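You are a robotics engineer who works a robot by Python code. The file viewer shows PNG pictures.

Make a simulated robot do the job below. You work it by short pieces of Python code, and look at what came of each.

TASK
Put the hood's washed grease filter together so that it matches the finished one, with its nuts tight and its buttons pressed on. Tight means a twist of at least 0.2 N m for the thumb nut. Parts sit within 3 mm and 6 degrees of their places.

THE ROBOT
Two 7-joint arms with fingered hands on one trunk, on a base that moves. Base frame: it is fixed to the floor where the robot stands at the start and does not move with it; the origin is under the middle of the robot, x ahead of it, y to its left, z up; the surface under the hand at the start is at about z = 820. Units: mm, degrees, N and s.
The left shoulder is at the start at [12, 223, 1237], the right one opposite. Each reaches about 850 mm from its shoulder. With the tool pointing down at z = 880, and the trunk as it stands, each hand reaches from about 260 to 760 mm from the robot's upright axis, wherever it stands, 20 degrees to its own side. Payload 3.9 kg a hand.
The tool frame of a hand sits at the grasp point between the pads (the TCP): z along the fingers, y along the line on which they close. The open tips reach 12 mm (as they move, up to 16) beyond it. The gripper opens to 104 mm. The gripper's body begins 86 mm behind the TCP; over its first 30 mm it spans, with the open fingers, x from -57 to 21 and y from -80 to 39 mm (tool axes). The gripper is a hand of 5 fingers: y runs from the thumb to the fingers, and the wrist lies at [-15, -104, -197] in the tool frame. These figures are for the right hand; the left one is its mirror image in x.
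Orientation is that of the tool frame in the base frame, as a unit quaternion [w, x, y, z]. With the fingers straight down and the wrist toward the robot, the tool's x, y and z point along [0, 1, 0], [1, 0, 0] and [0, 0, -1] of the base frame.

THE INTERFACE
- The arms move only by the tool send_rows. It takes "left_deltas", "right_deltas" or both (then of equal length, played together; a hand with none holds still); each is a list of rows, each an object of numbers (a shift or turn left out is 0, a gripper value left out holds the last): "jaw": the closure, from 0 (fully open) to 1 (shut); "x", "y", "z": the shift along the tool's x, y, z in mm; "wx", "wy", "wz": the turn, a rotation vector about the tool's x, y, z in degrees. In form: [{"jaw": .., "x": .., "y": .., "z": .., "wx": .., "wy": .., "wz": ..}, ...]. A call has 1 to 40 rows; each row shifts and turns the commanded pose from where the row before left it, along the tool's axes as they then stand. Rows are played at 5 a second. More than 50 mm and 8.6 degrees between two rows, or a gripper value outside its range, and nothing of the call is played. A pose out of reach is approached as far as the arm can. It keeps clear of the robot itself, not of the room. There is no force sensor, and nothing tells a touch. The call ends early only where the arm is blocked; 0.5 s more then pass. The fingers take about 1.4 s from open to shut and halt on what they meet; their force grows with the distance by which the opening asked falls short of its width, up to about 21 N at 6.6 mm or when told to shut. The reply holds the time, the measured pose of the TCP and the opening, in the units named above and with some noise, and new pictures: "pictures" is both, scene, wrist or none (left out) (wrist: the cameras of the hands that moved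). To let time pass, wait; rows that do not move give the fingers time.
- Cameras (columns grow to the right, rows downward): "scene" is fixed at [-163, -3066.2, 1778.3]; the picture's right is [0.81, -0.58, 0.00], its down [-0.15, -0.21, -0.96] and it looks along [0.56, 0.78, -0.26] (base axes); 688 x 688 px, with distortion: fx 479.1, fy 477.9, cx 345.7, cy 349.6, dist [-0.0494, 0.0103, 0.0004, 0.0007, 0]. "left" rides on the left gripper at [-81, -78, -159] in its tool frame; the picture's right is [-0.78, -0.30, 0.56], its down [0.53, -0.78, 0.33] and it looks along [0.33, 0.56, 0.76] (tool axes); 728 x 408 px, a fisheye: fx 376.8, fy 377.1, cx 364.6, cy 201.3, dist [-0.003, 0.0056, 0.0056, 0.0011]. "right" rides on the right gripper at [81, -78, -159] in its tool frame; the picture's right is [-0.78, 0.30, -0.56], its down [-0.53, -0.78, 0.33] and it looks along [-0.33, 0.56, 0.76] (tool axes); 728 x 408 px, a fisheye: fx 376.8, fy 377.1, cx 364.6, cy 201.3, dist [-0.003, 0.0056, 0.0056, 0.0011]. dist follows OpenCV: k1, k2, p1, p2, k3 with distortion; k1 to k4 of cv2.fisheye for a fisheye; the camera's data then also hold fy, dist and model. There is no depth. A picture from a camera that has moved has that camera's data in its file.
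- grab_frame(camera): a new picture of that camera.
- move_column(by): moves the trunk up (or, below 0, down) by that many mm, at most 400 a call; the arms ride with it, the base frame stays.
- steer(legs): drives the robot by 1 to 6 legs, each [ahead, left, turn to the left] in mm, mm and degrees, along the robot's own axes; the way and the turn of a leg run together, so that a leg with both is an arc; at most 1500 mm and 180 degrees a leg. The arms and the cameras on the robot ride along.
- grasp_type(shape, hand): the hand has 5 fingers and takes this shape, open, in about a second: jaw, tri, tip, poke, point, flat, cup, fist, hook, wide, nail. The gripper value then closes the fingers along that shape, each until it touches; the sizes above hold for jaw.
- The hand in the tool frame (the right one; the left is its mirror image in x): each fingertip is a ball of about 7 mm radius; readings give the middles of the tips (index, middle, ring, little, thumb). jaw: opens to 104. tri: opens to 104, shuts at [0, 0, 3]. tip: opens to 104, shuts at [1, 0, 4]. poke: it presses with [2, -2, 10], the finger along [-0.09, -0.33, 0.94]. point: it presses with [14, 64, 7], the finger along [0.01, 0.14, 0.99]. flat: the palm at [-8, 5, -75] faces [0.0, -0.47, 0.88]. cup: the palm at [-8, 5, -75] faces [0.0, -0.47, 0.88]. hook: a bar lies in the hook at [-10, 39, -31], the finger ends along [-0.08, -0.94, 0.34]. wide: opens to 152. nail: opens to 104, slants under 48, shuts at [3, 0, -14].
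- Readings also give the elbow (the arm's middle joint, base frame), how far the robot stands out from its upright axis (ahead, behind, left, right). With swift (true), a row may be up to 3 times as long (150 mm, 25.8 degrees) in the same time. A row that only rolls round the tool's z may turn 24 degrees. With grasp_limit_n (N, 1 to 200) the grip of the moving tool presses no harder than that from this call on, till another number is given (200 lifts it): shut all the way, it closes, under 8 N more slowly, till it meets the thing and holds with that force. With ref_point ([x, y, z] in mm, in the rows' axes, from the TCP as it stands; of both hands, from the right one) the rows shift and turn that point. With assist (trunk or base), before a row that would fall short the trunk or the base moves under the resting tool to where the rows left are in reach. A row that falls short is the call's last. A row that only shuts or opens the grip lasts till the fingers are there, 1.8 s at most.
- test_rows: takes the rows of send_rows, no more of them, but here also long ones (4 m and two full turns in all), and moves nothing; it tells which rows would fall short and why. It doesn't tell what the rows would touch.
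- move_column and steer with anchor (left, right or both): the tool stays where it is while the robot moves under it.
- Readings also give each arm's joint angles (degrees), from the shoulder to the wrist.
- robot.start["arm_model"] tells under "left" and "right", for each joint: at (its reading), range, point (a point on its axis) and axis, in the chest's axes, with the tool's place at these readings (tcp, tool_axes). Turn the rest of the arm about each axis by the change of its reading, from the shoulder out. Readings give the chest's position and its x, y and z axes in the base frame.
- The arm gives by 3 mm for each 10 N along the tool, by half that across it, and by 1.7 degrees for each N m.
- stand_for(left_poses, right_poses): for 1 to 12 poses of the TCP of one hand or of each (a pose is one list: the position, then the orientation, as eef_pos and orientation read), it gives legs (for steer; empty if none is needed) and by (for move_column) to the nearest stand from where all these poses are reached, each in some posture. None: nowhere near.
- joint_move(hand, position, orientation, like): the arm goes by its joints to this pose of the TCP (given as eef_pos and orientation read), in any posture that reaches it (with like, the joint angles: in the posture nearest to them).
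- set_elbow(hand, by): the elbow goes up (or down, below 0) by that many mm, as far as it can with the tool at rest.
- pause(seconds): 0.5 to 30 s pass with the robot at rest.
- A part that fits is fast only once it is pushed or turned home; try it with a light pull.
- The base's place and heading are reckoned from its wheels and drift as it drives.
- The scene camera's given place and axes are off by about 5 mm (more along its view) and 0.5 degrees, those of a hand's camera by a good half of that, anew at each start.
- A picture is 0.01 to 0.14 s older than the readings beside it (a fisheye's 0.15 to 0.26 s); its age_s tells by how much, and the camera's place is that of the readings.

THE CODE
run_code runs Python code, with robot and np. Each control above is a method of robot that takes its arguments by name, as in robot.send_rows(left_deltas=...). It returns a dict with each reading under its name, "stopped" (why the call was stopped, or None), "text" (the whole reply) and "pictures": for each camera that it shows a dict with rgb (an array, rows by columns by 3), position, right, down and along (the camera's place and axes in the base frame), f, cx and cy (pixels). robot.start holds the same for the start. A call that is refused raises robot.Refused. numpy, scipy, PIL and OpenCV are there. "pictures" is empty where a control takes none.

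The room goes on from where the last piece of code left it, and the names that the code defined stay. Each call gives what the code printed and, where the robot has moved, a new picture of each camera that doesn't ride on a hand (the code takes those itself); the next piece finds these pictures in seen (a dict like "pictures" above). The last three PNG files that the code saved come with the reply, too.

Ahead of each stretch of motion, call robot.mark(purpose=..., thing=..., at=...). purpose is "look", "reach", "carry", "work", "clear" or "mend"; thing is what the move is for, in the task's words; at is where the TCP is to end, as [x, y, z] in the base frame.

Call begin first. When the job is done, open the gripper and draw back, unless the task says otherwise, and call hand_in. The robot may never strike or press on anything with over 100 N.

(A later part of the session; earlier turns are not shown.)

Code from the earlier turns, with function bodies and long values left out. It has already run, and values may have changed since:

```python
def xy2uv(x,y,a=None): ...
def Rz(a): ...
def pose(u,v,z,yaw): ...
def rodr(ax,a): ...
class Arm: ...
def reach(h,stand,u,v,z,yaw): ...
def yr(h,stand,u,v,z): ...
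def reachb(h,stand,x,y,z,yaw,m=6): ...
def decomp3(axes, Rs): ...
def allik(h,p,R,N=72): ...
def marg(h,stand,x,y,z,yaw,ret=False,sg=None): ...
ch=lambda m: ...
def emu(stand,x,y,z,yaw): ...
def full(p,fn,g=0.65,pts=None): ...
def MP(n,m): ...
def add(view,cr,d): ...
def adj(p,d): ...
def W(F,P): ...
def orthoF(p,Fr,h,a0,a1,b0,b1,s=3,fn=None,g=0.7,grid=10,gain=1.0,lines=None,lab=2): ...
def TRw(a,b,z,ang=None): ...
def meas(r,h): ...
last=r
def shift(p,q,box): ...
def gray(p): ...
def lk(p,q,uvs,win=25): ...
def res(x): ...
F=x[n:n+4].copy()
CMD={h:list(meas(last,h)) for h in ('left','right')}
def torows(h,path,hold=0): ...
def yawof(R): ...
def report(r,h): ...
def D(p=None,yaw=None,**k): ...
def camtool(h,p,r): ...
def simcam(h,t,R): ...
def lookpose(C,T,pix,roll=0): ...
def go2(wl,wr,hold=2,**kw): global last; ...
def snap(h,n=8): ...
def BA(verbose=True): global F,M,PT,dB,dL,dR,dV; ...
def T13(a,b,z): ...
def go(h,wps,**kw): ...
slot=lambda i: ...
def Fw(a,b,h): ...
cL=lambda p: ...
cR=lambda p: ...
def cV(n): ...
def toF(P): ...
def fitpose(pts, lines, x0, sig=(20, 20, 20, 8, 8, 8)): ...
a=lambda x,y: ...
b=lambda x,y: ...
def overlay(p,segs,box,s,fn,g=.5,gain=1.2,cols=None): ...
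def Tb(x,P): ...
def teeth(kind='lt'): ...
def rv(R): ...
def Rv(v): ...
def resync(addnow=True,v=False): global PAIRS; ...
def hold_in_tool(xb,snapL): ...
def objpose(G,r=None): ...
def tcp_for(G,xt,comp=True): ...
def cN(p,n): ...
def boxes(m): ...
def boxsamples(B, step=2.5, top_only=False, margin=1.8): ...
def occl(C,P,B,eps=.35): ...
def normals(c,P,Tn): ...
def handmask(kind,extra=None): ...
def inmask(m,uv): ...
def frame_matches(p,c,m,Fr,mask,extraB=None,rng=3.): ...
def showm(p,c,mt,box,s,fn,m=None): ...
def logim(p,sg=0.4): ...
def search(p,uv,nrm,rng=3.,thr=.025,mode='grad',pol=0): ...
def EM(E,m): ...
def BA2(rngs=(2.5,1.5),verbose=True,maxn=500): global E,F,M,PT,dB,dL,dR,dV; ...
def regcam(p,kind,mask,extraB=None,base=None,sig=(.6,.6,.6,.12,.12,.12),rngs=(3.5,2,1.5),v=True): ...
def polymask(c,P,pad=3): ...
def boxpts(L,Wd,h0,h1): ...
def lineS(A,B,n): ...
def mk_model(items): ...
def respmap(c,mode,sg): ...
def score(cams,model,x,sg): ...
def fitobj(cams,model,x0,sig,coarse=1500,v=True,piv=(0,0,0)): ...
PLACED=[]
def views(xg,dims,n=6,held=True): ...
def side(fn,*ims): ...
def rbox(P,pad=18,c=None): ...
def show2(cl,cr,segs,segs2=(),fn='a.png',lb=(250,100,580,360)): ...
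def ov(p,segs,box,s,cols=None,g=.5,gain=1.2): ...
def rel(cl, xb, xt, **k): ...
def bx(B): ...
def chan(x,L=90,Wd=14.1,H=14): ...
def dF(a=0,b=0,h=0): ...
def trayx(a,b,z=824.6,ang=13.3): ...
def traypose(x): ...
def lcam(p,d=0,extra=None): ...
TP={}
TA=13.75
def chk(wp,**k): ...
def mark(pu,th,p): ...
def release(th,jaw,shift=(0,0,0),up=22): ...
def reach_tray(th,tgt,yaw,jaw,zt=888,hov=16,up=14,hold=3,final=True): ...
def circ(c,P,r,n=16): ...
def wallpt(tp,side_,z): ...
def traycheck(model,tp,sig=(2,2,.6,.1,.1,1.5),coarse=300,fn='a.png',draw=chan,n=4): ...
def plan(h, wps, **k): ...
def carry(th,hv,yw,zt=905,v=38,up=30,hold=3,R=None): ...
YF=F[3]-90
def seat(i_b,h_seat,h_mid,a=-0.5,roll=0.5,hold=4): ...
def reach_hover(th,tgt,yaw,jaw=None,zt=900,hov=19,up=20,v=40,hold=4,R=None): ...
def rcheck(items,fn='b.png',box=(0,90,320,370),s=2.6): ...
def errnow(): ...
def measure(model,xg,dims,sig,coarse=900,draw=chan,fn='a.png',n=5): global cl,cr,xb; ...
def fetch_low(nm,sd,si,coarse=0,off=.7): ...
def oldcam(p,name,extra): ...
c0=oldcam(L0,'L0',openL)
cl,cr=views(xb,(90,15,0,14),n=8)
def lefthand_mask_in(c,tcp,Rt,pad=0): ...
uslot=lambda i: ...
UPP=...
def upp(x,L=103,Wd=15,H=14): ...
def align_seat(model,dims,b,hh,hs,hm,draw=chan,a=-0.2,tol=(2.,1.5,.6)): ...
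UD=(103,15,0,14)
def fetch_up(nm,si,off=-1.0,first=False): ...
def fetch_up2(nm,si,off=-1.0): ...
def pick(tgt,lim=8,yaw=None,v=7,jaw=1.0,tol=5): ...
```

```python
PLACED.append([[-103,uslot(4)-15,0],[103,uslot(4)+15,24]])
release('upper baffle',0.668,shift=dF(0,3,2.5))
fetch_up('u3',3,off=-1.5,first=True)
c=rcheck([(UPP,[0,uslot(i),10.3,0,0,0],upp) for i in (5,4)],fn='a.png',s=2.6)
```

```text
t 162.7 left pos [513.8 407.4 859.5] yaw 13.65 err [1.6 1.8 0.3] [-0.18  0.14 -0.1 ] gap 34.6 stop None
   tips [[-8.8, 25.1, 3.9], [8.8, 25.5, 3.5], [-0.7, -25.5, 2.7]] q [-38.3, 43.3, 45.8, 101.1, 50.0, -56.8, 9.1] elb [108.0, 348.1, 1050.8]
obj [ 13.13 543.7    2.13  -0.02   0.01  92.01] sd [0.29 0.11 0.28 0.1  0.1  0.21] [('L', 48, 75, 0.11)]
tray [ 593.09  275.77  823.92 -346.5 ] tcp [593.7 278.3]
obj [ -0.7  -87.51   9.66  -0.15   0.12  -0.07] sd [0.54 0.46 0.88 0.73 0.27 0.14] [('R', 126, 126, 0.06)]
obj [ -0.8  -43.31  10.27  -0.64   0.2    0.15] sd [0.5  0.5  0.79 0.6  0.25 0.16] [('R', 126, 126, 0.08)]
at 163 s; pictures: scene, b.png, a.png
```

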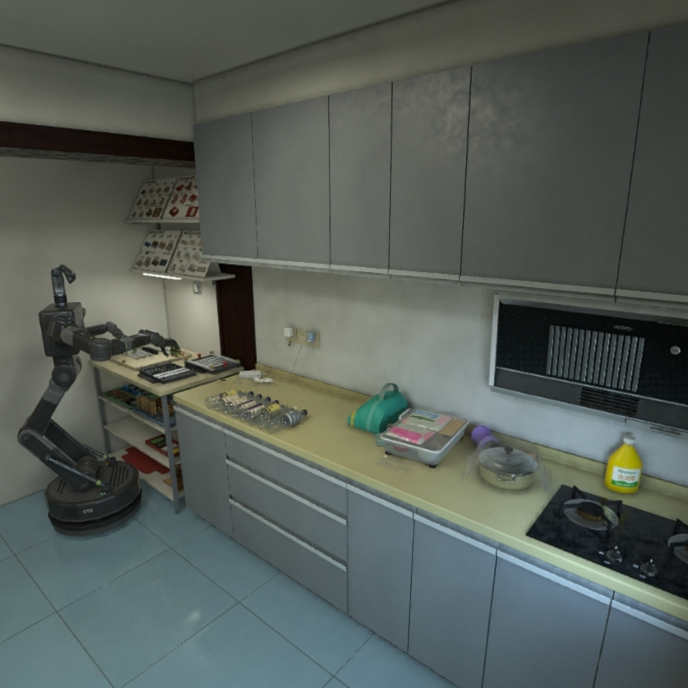

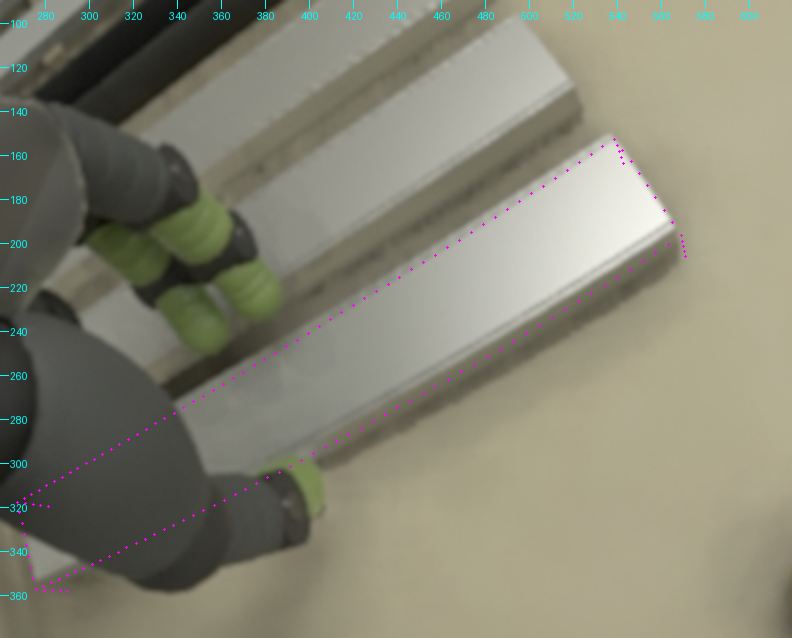

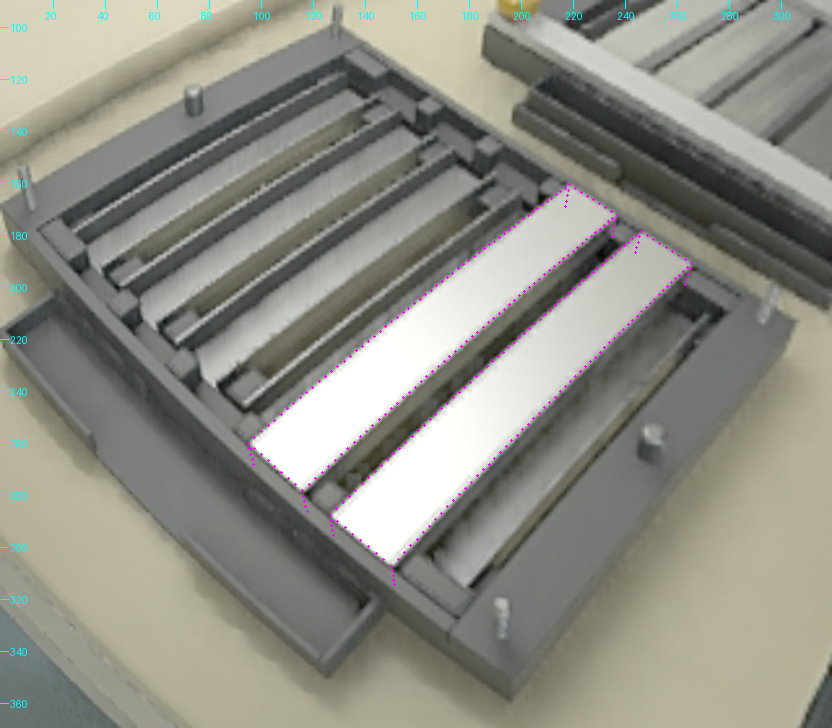

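```python
TP['u3']=traycheck(UPP,TP['u3']+[1.5,0,0,0],sig=(1.2,1.5,.5,.1,.1,.7),coarse=300,draw=upp,fn=None)
fetch_up2('u3',3,off=-2)
align_seat(UPP,UD,uslot(3)+.3,24.5,14,19,draw=upp,tol=(2.6,1.5,.7))
```

```text
obj [ 15.96 543.78   2.04  -0.01   0.    91.87] sd [0.15 0.11 0.27 0.1  0.1  0.09] [('L', 71, 72, 0.06)]
tray [ 595.92  275.76  823.83 -346.64] tcp [593.7 278.3]
t 164.3 left pos [513.  404.1 842.6] yaw 13.65 err [-0.8  0.1  3.3] [-0.2  -0.44  0.12] gap 34.7 stop None
   tips [[-8.8, 25.1, 3.9], [8.2, 23.4, 2.8], [-0.7, -25.5, 2.7]] q [-37.0, 42.3, 43.3, 99.5, 48.4, -54.3, 8.8] elb [107.0, 344.4, 1043.4]
t 165.7 left pos [513.4 404.9 840.3] yaw 13.65 err [-0.4  0.9  1. ] [-0.17 -0.03  0.12] gap 26.2 stop None
   tips [[-9.3, 19.3, 3.9], [9.1, 19.2, 3.5], [-0.7, -20.9, 3.0]] q [-36.9, 42.4, 43.0, 99.2, 48.6, -54.4, 8.8] elb [110.0, 341.5, 1043.8]
t 171.9 left pos [ 608.7 -129.1  864.9] yaw -78.41 err [0.6 1.2 1.1] [ 0.25 -0.21  0.1 ] gap 23.3 stop None
   tips [[-9.3, 19.3, 3.9], [8.4, 20.3, 3.3], [-0.3, -20.1, 3.5]] q [36.5, 31.3, -37.3, 89.2, 63.7, -69.9, -32.2] elb [388.2, 186.8, 1014.6]
reg L [-1.07 -0.64  1.24 -0.09 -0.01 -0.08] n 615 med 0.29
reg R [-0.23 -0.07  0.48  0.01 -0.04  0.05] n 726 med 0.23
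obj [ 2.53 -0.58 26.61 -0.39 -0.13  0.03] sd [0.09 0.18 0.19 0.49 0.14 0.08] [('L', 62, 62, 0.17), ('R', 56, 61, 0.15)]
t 173.1 left pos [ 605.2 -130.1  862.2] yaw -78.64 err [-0.2 -0.1  0.4] [ 0.09 -0.03 -0.11] gap 23.3 stop None
   tips [[-9.3, 19.3, 3.9], [8.4, 20.3, 3.3], [-0.3, -20.1, 3.5]] q [36.2, 31.3, -37.5, 89.5, 63.6, -69.9, -32.0] elb [387.5, 186.8, 1013.5]
reg L [-1.13 -1.01  0.45 -0.04  0.04  0.03] n 622 med 0.3
reg R [-0.19 -0.05  0.4   0.01 -0.03  0.05] n 722 med 0.23
obj [-0.94  1.36 24.38 -0.14  0.05 -0.06] sd [0.09 0.18 0.2  0.5  0.14 0.08] [('L', 62, 62, 0.17), ('R', 57, 60, 0.12)]
t 174.8 left pos [ 604.8 -130.9  853.7] yaw -78.64 err [-1.5  0.   2.3] [-0.15 -0.13 -0.17] gap 23.1 stop None
   tips [[-8.0, 19.9, 4.6], [9.3, 19.9, 5.2], [-0.3, -20.1, 3.5]] q [35.7, 30.9, -37.7, 88.2, 63.4, -68.8, -33.2] elb [384.5, 185.7, 1011.4]
reg L [-0.93 -1.01  0.1  -0.03 -0.01 -0.06] n 604 med 0.3
reg R [-0.24 -0.07  0.37 -0.   -0.03  0.06] n 707 med 0.23
obj [-0.05  0.71 15.22  0.65  1.09  0.09] sd [0.1  0.17 0.19 0.46 0.14 0.08] [('L', 62, 62, 0.15), ('R', 59, 59, 0.17)]
at 175 s; pictures: scene, a.png
```

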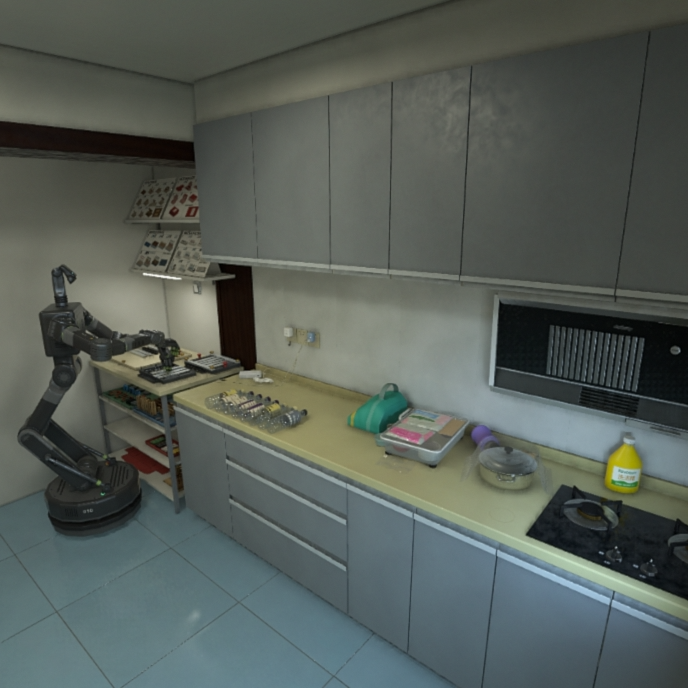

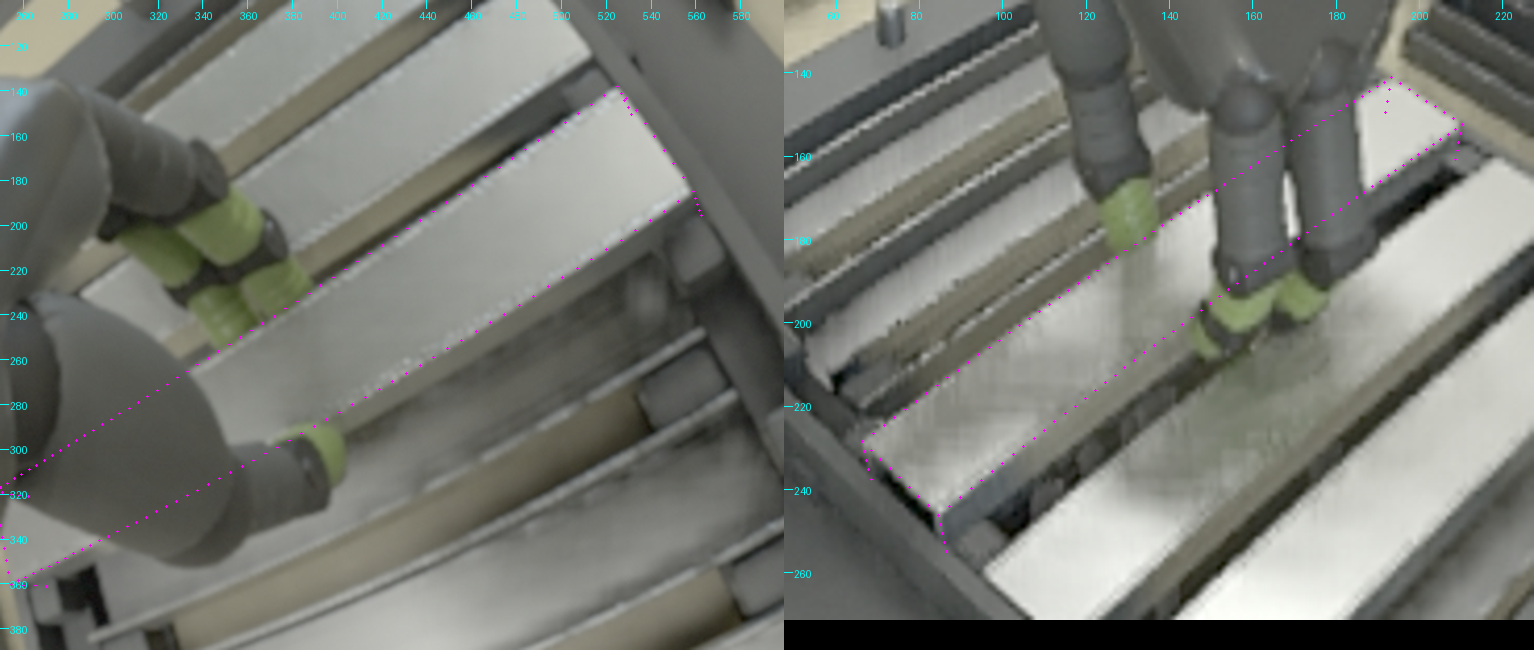

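```python
PLACED.append([[-103,uslot(3)-15,0],[103,uslot(3)+15,24]])
release('upper baffle',0.668,shift=dF(0,3,2.5))
tp=TP['u2']+[1,0,0,0]
reach_hover('upper baffle',T13(tp[0]-2,tp[1],839.2),TA,hov=20); resync()
print('elbow v14',xy2uv(*last['left_elbow'][:2],14))
TP['u2']=traycheck(UPP,tp,sig=(1.5,1.5,.5,.1,.1,.7),coarse=300,draw=upp,fn='b.png')
pU2=snap('left',8)
c=rcheck([(UPP,[0,uslot(3),10.3,0,0,0],upp)],fn=None)
assert abs(TP['u2'][0]-tp[0])<3.5
fetch_up2('u2',2,off=-2)
align_seat(UPP,UD,uslot(2)+.3,24.5,14.5,19,draw=upp,tol=(2.9,1.5,.7))
```

```text
t 181.6 left pos [560.1 418.4 858.9] yaw 13.56 err [ 0.8  1.2 -0.3] [-0.07 -0.09 -0.19] gap 34.0 stop None
   tips [[-8.6, 24.3, 4.1], [8.0, 24.6, 4.0], [-0.3, -25.1, 2.4]] q [-33.9, 52.5, 38.5, 92.1, 52.7, -52.6, 11.7] elb [154.4, 368.7, 1071.5]
elbow v14 [239.01026304 320.3952936 ]
obj [ 66.88 545.77   2.44   0.01   0.    91.33] sd [0.21 0.12 0.37 0.1  0.1  0.11] [('L', 65, 67, 0.12)]
tray [ 646.88  276.14  824.23 -347.17] tcp [641.3 278.3]
obj [-0.25  0.38 10.67 -0.39  0.3   0.2 ] sd [0.46 0.54 0.71 0.54 0.23 0.18] [('R', 126, 126, 0.07)]
Traceback (most recent call last):
  File "code75", line 10, in <module>
    assert abs(TP['u2'][0]-tp[0])<3.5
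           ^^^^^^^^^^^^^^^^^^^^^^^^^^
AssertionError
at 182 s; pictures: scene, b.png
```

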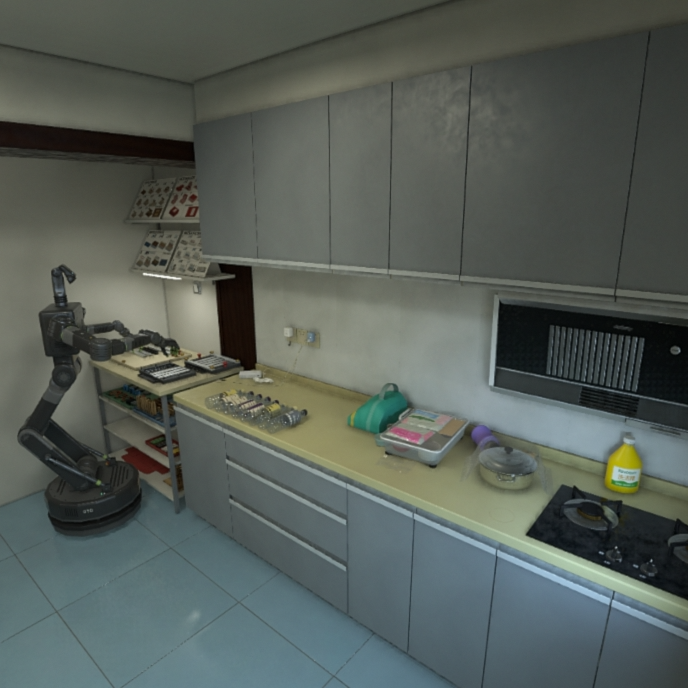

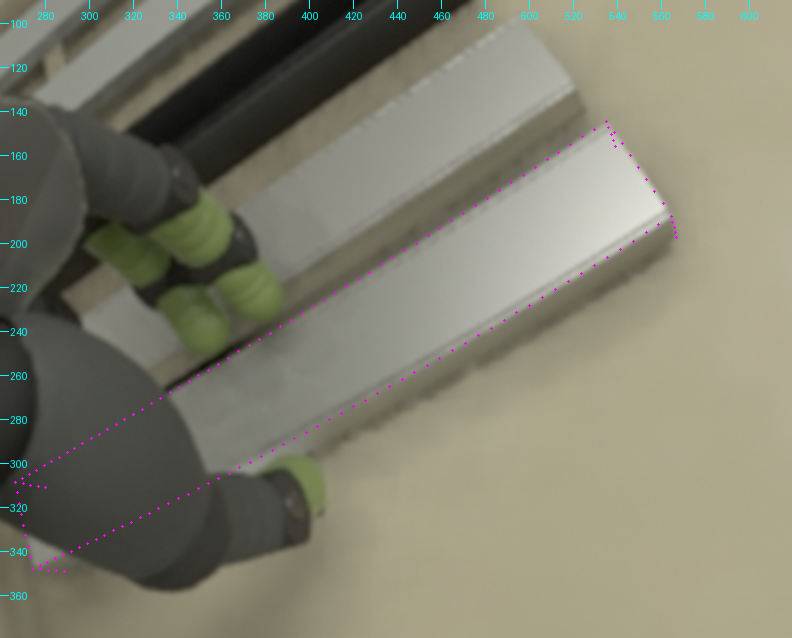

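```python
t=TP['u2']; b_=t[1]; e=errnow()*.6; e[2]=0
mark('reach','upper baffle',T13(639,b_,839.5))
go('left',[D(T13(643.6,b_,856)-e,13.3,v=4),D(T13(643.4,b_,847)-e,v=6),D(T13(636.8,b_,845.8)-e,v=4),D(T13(638.8,b_,845.3)-e,v=3),D(T13(638.8,b_,839.5)-e,v=5)],blend=.3,hold=3)
t=traycheck(UPP,t+[-7,0,0,0],sig=(2.5,1.5,.5,.1,.1,1.5),coarse=500,draw=upp,fn='b.png')
```

```text
t 183.7 left pos [557.7 414.9 841.1] yaw 13.40 err [-0.1 -0.1  1.6] [ 0.13 -0.39  0.1 ] gap 33.9 stop None
   tips [[-8.6, 24.3, 4.1], [9.1, 23.1, 2.8], [-0.3, -25.1, 2.4]] q [-32.8, 51.2, 36.1, 91.0, 51.2, -50.4, 11.6] elb [152.5, 365.4, 1066.0]
obj [ 60.84 546.36   2.29   0.01   0.    92.25] sd [0.22 0.11 0.43 0.1  0.1  0.09] [('L', 60, 62, 0.09)]
tray [ 640.85  276.92  824.09 -346.26] tcp [638.2 275.5]
at 184 s; pictures: scene, b.png
```

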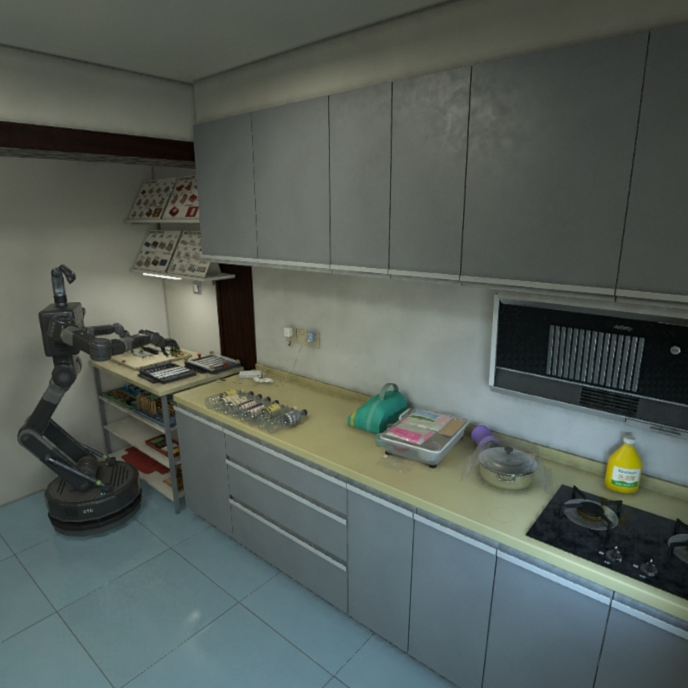

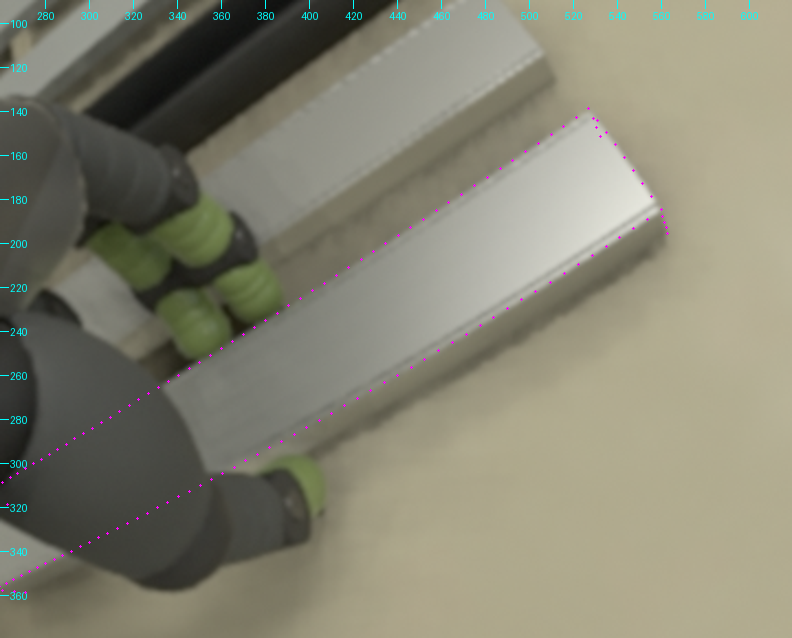

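```python
go('left',[D(jaw=1.0)],blend=0,grasp_limit_n=10)
carry('upper baffle',Fw(-2.5,uslot(2)+.5,42),YF,hold=4); resync()
measure(UPP,np.array([-.5,uslot(2),26.,0,0,0.]),UD,(1.5,1.5,1.5,3,1.5,2.5),coarse=1200,draw=upp,fn=None)
align_seat(UPP,UD,uslot(2)+.3,24.5,14.3,19,draw=upp,tol=(2.6,1.5,.7))
```

```text
t 184.7 left pos [558.1 414.3 841.8] yaw 13.56 err [ 0.3 -0.7  2.3] [ 0.02 -0.16  0.26] gap 25.3 stop None
   tips [[-9.1, 19.0, 3.3], [9.0, 19.4, 3.4], [0.5, -22.3, 2.5]] q [-32.8, 51.3, 36.0, 90.8, 51.3, -50.4, 11.6] elb [150.3, 362.7, 1062.9]
t 191.1 left pos [597.1 -88.5 863.1] yaw -78.41 err [-0.8 -0.9 -0.7] [-0.01  0.11  0.1 ] gap 22.3 stop None
   tips [[-9.1, 19.0, 3.3], [7.8, 19.1, 4.3], [-1.5, -20.6, 2.9]] q [33.0, 38.2, -35.8, 93.7, 68.1, -68.6, -33.6] elb [374.1, 223.8, 1023.9]
reg L [-0.96 -0.43 -0.33 -0.05  0.09  0.1 ] n 651 med 0.33
reg R [-0.53 -0.23  0.58 -0.   -0.06  0.05] n 724 med 0.28
obj [-0.45 45.13 25.62  0.16 -0.52  2.27] sd [0.1  0.19 0.19 0.5  0.14 0.08] [('L', 64, 65, 0.16), ('R', 57, 61, 0.16)]
t 192.7 left pos [597.7 -88.2 863.4] yaw -80.71 err [-0.6  0.2  0.8] [ 0.11 -0.15  0.06] gap 22.3 stop None
   tips [[-9.1, 19.0, 3.3], [7.8, 19.1, 4.3], [-1.5, -21.1, 3.1]] q [33.7, 37.8, -36.0, 92.0, 70.3, -69.3, -37.0] elb [375.7, 225.1, 1023.3]
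reg L [-0.26 -0.25  0.1  -0.07  0.07  0.01] n 653 med 0.29
reg R [-0.5  -0.22  0.52 -0.02 -0.05  0.06] n 718 med 0.27
obj [ 0.14 44.18 24.45 -0.85 -0.01 -0.45] sd [0.09 0.17 0.17 0.48 0.13 0.08] [('L', 65, 65, 0.18), ('R', 60, 65, 0.12)]
t 194.3 left pos [598.9 -90.2 857.6] yaw -80.71 err [ 0.9 -1.5  5.1] [-0.37 -0.42 -0.39] gap 24.4 stop None
   tips [[-8.7, 18.0, 3.6], [9.5, 19.5, 4.4], [0.1, -20.9, 2.7]] q [33.8, 37.2, -36.5, 91.3, 69.6, -69.1, -37.1] elb [377.5, 223.0, 1024.0]
reg L [-1.38 -1.09 -0.13 -0.   -0.06  0.02] n 621 med 0.29
reg R [-0.72 -0.11  0.09  0.   -0.09  0.04] n 707 med 0.23
obj [-0.71 41.89 18.07  0.86  2.39 -2.86] sd [0.12 0.21 0.27 0.51 0.18 0.09] [('L', 63, 63, 0.15), ('R', 57, 71, 0.54)]
at 194 s; pictures: scene, a.png
```

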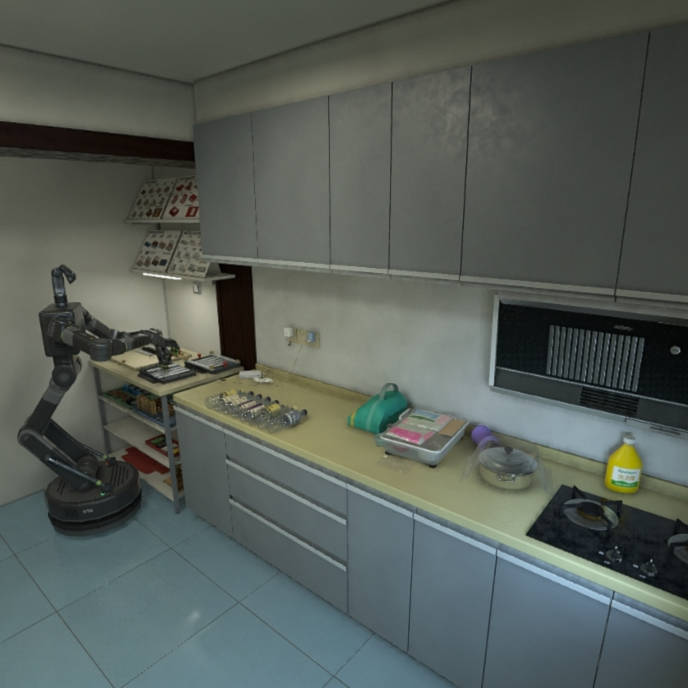

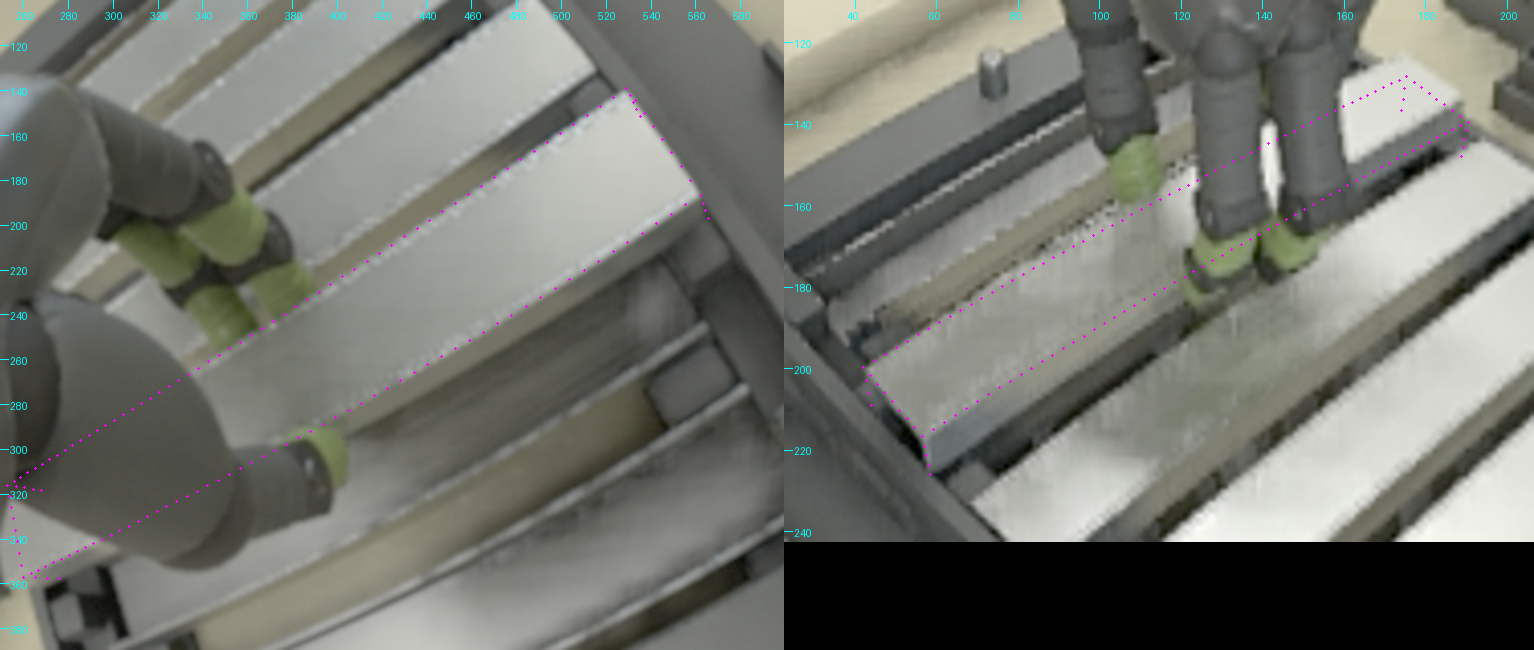

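```python
x1=fitobj([cl,cr],UPP,np.array([-.5,43,21.5,0,0,-1.5]),(1.5,1.5,1,2,1,1.5),coarse=1200)
p0,R0_=CMD['left']; mark('mend','upper baffle',p0+[0,0,9])
go('left',[dict(p=p0+[0,0,9.0],v=5)],blend=.4,hold=4)
measure(UPP,np.array([0,uslot(2),24.5,0,0,-1.]),UD,(1.5,1.5,1.5,3,1.5,2),coarse=1200,draw=upp)
```

```text
obj [ 0.04 43.55 21.91  1.35 -0.1  -1.86] sd [0.1  0.17 0.18 0.46 0.13 0.08] [('L', 63, 63, 0.13), ('R', 61, 64, 0.19)]
t 195.8 left pos [599.  -87.7 860.7] yaw -80.71 err [ 1.   1.  -0.8] [-0.18 -0.05 -0.39] gap 23.9 stop None
   tips [[-8.0, 19.3, 4.4], [9.5, 19.5, 4.4], [0.1, -20.9, 2.7]] q [33.9, 37.6, -36.4, 91.7, 69.7, -69.6, -36.7] elb [378.2, 221.3, 1023.3]
reg L [-1.5  -1.69 -0.26 -0.01 -0.04 -0.15] n 622 med 0.32
reg R [-0.43 -0.25  0.48  0.01 -0.05  0.04] n 710 med 0.27
obj [-0.09 45.18 22.22  1.03  0.43 -1.71] sd [0.09 0.17 0.17 0.47 0.13 0.08] [('L', 62, 62, 0.19), ('R', 66, 67, 0.15)]
at 196 s; pictures: scene, a.png
```

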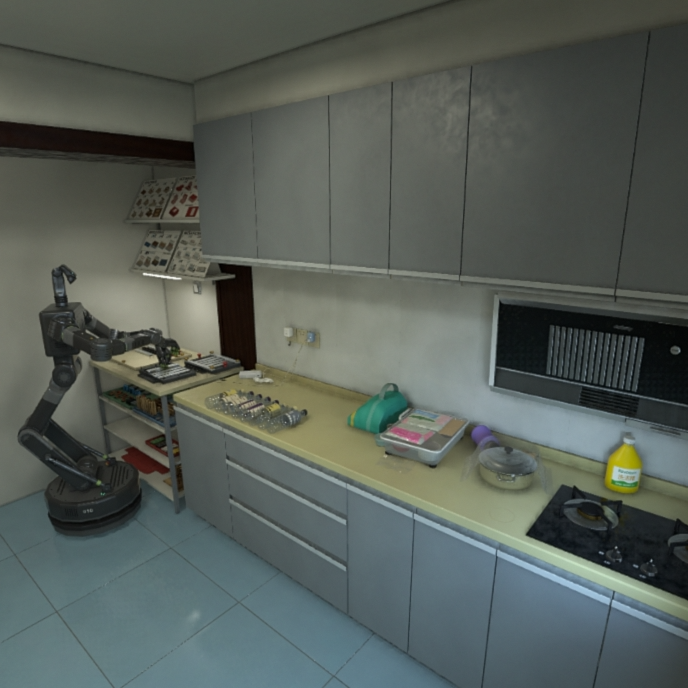

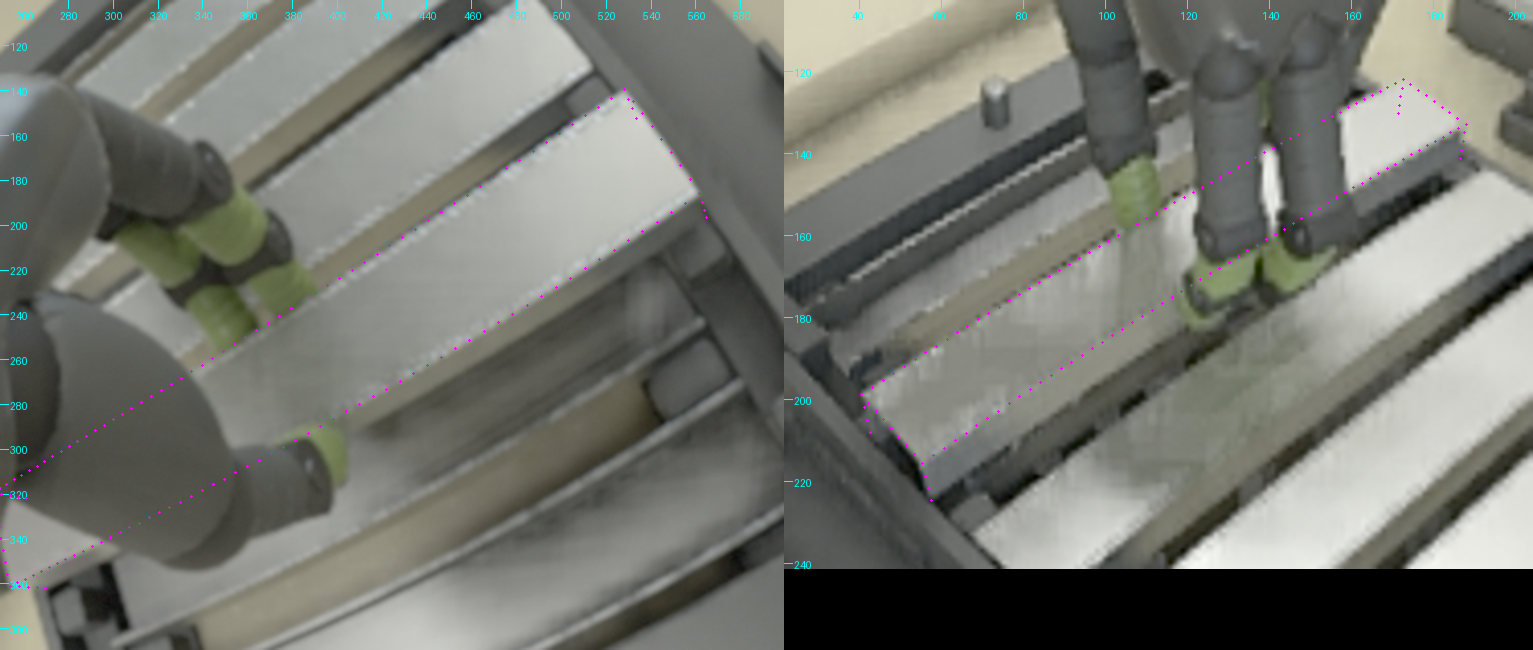

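```python
mark('carry','upper baffle',Fw(0,uslot(2),31))
align_seat(UPP,UD,uslot(2)+.3,24.0,14.8,19,draw=upp,tol=(2.,1.2,.45))
```

```text
t 197.1 left pos [598.  -87.8 862.7] yaw -78.86 err [-0.   1.6 -0.6] [-0.11 -0.09 -0.25] gap 23.9 stop None
   tips [[-8.0, 19.3, 4.4], [9.5, 19.5, 4.4], [0.1, -20.9, 2.7]] q [32.8, 38.0, -35.6, 93.3, 69.0, -68.2, -34.8] elb [375.0, 227.5, 1023.2]
reg L [-0.51 -0.89 -0.67 -0.06  0.05  0.05] n 640 med 0.29
reg R [-0.39 -0.2   0.55 -0.02 -0.05  0.06] n 695 med 0.25
obj [-0.36 43.74 25.34 -0.04  0.05  0.07] sd [0.09 0.17 0.17 0.46 0.12 0.08] [('L', 62, 62, 0.15), ('R', 65, 67, 0.15)]
t 198.6 left pos [597.  -88.7 854. ] yaw -78.98 err [-1.1  0.3  1.3] [-0.27 -0.07 -0.3 ] gap 23.9 stop None
   tips [[-8.0, 19.3, 4.4], [9.5, 19.5, 4.4], [0.1, -20.9, 2.7]] q [32.2, 37.7, -35.8, 92.2, 68.8, -67.2, -36.0] elb [372.4, 227.0, 1018.5]
reg L [-0.19  0.15  0.32 -0.19  0.07  0.01] n 627 med 0.26
reg R [-0.49 -0.2   0.5  -0.01 -0.05  0.05] n 712 med 0.28
obj [-0.04 44.43 15.75 -0.18  0.04  0.14] sd [0.1  0.17 0.17 0.46 0.13 0.08] [('L', 62, 62, 0.14), ('R', 63, 64, 0.19)]
at 199 s; pictures: scene, a.png
```

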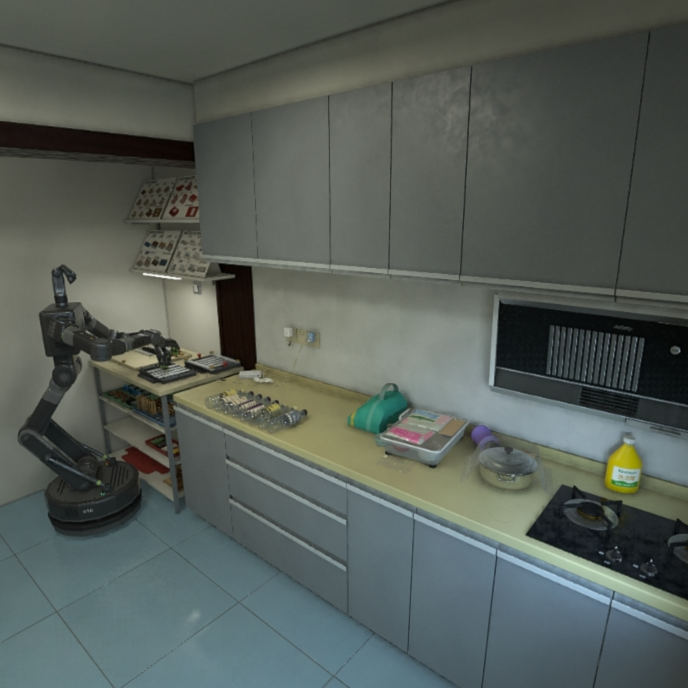

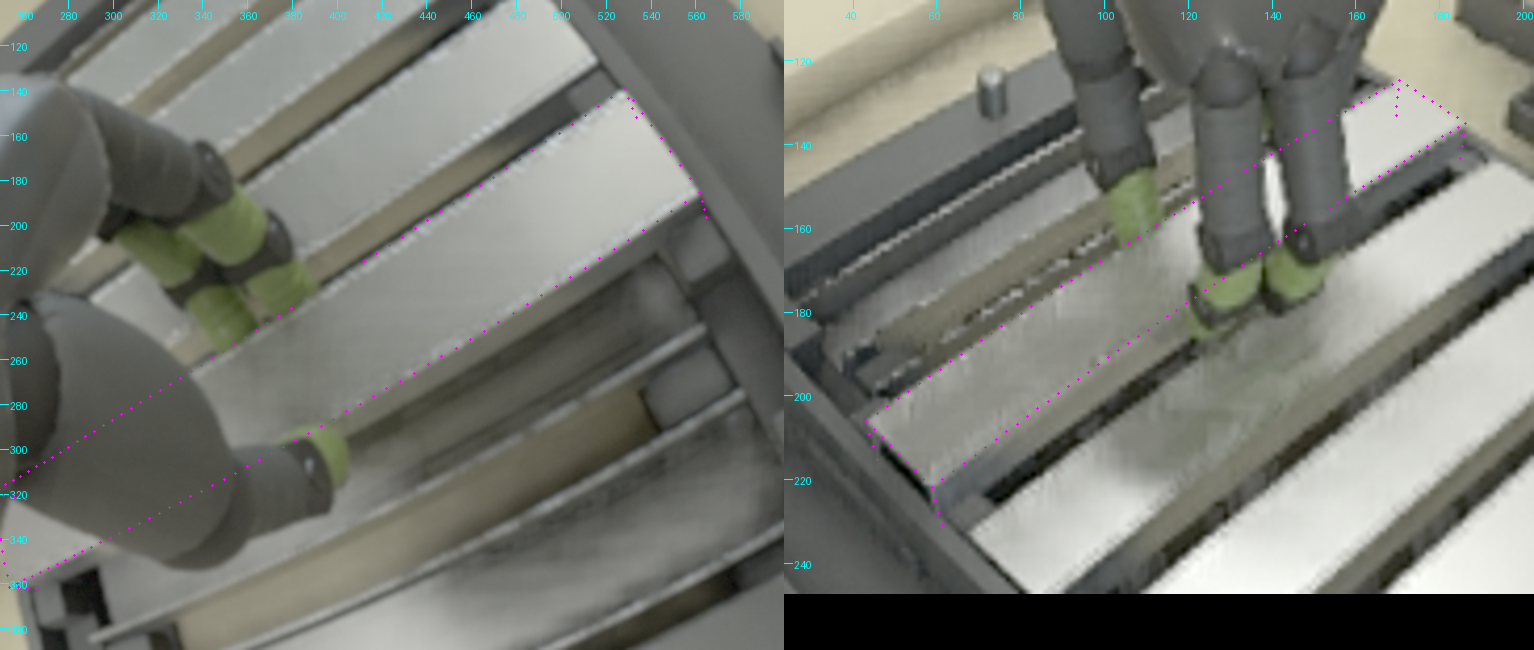

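```python
def tro(x,L=99,Wd=13,H=22): return [Tb(x,s) for s in ([[-L,-Wd,H],[L,-Wd,H],[L,Wd,H],[-L,Wd,H],[-L,-Wd,H]],[[-L,-Wd,H],[-L,-Wd,0],[-L,Wd,0],[L,Wd,0],[L,Wd,H]],[[-L,Wd,H],[-L,Wd,0]])]
xg=trayx(735,277,824.4,TA); cU=lcam(pU2)
side('a.png',ov(cV('R3'),tro(xg),(8,0,75,45),11,g=.5,gain=1.3),ov(c0,tro(xg),(310,85,450,235),4.5,g=.45,gain=1.3))
side('b.png',ov(cU,tro(xg),(250,40,520,250),3,g=.45,gain=1.3),ov(cV('L2'),tro(xg),(280,370,340,408),10,g=.45,gain=1.3))
```

```text
at 199 s; pictures: a.png, b.png
```

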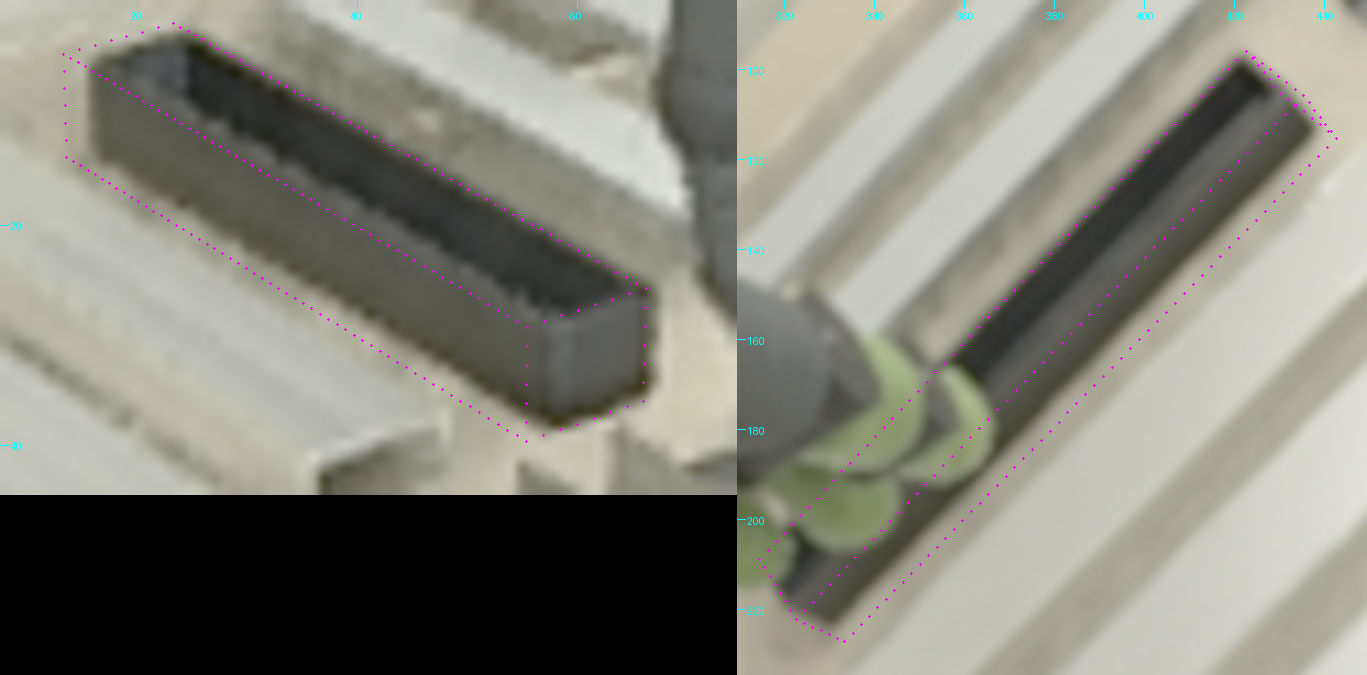

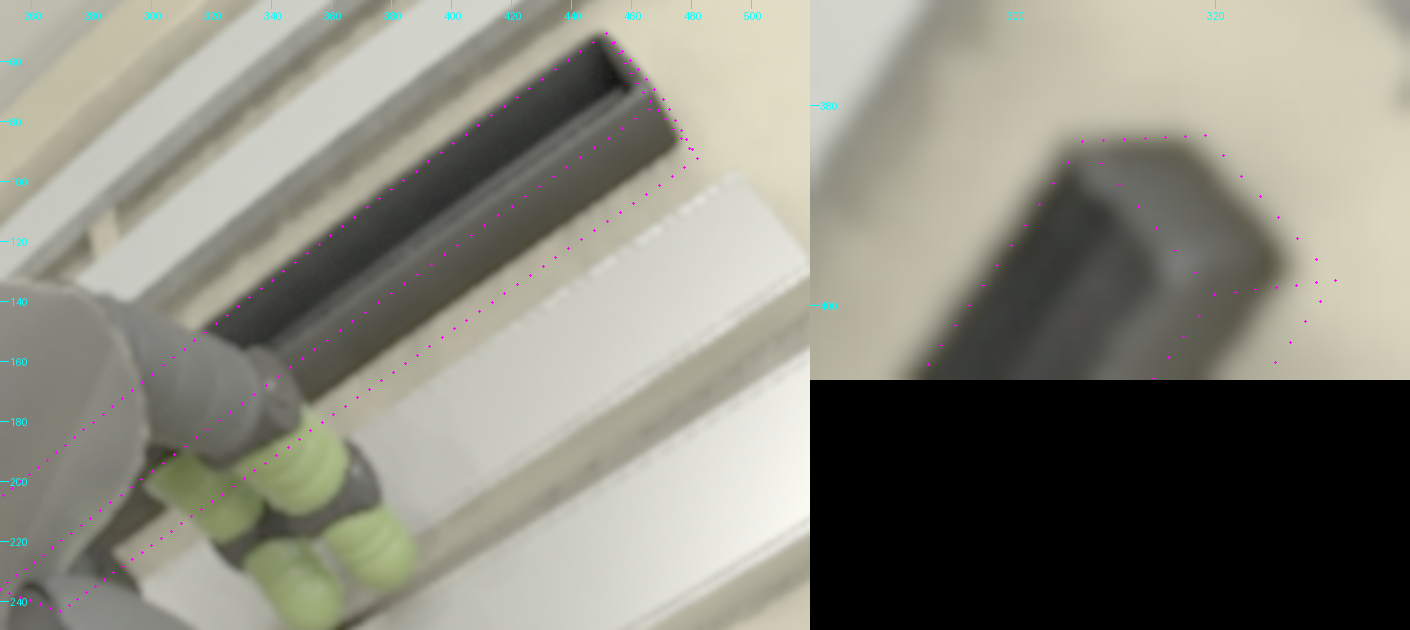

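```python
PLACED.append([[-103,uslot(2)-15,0],[103,uslot(2)+15,24]])
release('upper baffle',0.668,shift=dF(0,3,2.5))
TL,TW,TH=98,11,20.5
def tro(x): L,Wd,H=TL,TW,TH; return [Tb(x,s) for s in ([[-L,-Wd,H],[L,-Wd,H],[L,Wd,H],[-L,Wd,H],[-L,-Wd,H]],[[-L,-Wd,H],[-L,-Wd,0],[-L,Wd,0],[L,Wd,0],[L,Wd,H]],[[-L,Wd,H],[-L,Wd,0]])]
def mkTRO(): L,Wd,H=TL,TW,TH; return mk_model([([-L+3,-Wd,H],[L-3,-Wd,H],50,'grad','LR'),([-L+3,Wd,0],[L-3,Wd,0],50,'grad','LR'),([-L,-Wd+3,H],[-L,Wd-3,H],10,'grad','L'),([-L,-Wd+3,0],[-L,Wd-3,0],8,'grad','R'),([L,-Wd+3,H],[L,Wd-3,H],8,'grad','R'),([L,Wd,3],[L,Wd,H-3],6,'grad','R'),([-L,-Wd,3],[-L,-Wd,H-3],6,'grad','R')])
TRO=mkTRO()
reach_hover('grease trough',T13(737.5,277,847.5),TA,jaw=0.72,hov=19,zt=905); resync()
print('elbow v14',xy2uv(*last['left_elbow'][:2],14))
pL=snap('left',8); c=lcam(pL); cR3=cV('R3'); cR3['kind']='R'; cR3['omask']=handmask('R')
x=fitobj([c,cR3],TRO,trayx(737,277,824.3,TA),(1.5,1.5,.8,.1,.1,.6),coarse=300); TP['tr']=traypose(x); print(TP['tr'],xy2uv(*pL['tcp'][:2],13.3))
side('a.png',ov(c,tro(x),(250,100,600,380),2.6,g=.5,gain=1.2),ov(cR3,tro(x),(8,0,75,45),9,g=.5,gain=1.3))
c=rcheck([(UPP,[0,uslot(2),10.3,0,0,0],upp)],fn=None)
seatl=[W(F,[[a_,-100.8,11.8],[a_,-40,11.8]]) for a_ in (-115.5,-142)]+[W(F,[[-115.5,-100.8,11.8],[-142,-100.8,11.8]])]
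ov(cV('L7'),seatl,(540,120,700,260),5,g=.5,gain=1.4).save('b.png')
```

```text
t 205.4 left pos [655.5 439.5 866.7] yaw 13.56 err [1.5 0.3 0.2] [-0.16 -0.02 -0.19] gap 29.0 stop None
   tips [[-8.0, 21.2, 3.9], [9.6, 22.1, 3.4], [-0.1, -23.1, 3.1]] q [-9.5, 69.2, 7.6, 69.4, 65.0, -43.7, 11.0] elb [254.4, 382.3, 1122.1]
elbow v14 [339.32997345 309.39912591]
obj [159.8  546.2    2.46  -0.02   0.01  92.5 ] sd [0.23 0.13 0.3  0.1  0.1  0.16] [('L', 48, 68, 0.25), ('R', 123, 123, 0.53)]
[ 739.76  273.65  824.25 -346.01] [739.0256106  276.91451186]
obj [-0.38 44.04  9.89  0.19  0.11  0.13] sd [0.42 0.56 0.64 0.51 0.22 0.2 ] [('R', 126, 126, 0.06)]
at 205 s; pictures: scene, a.png, b.png
```

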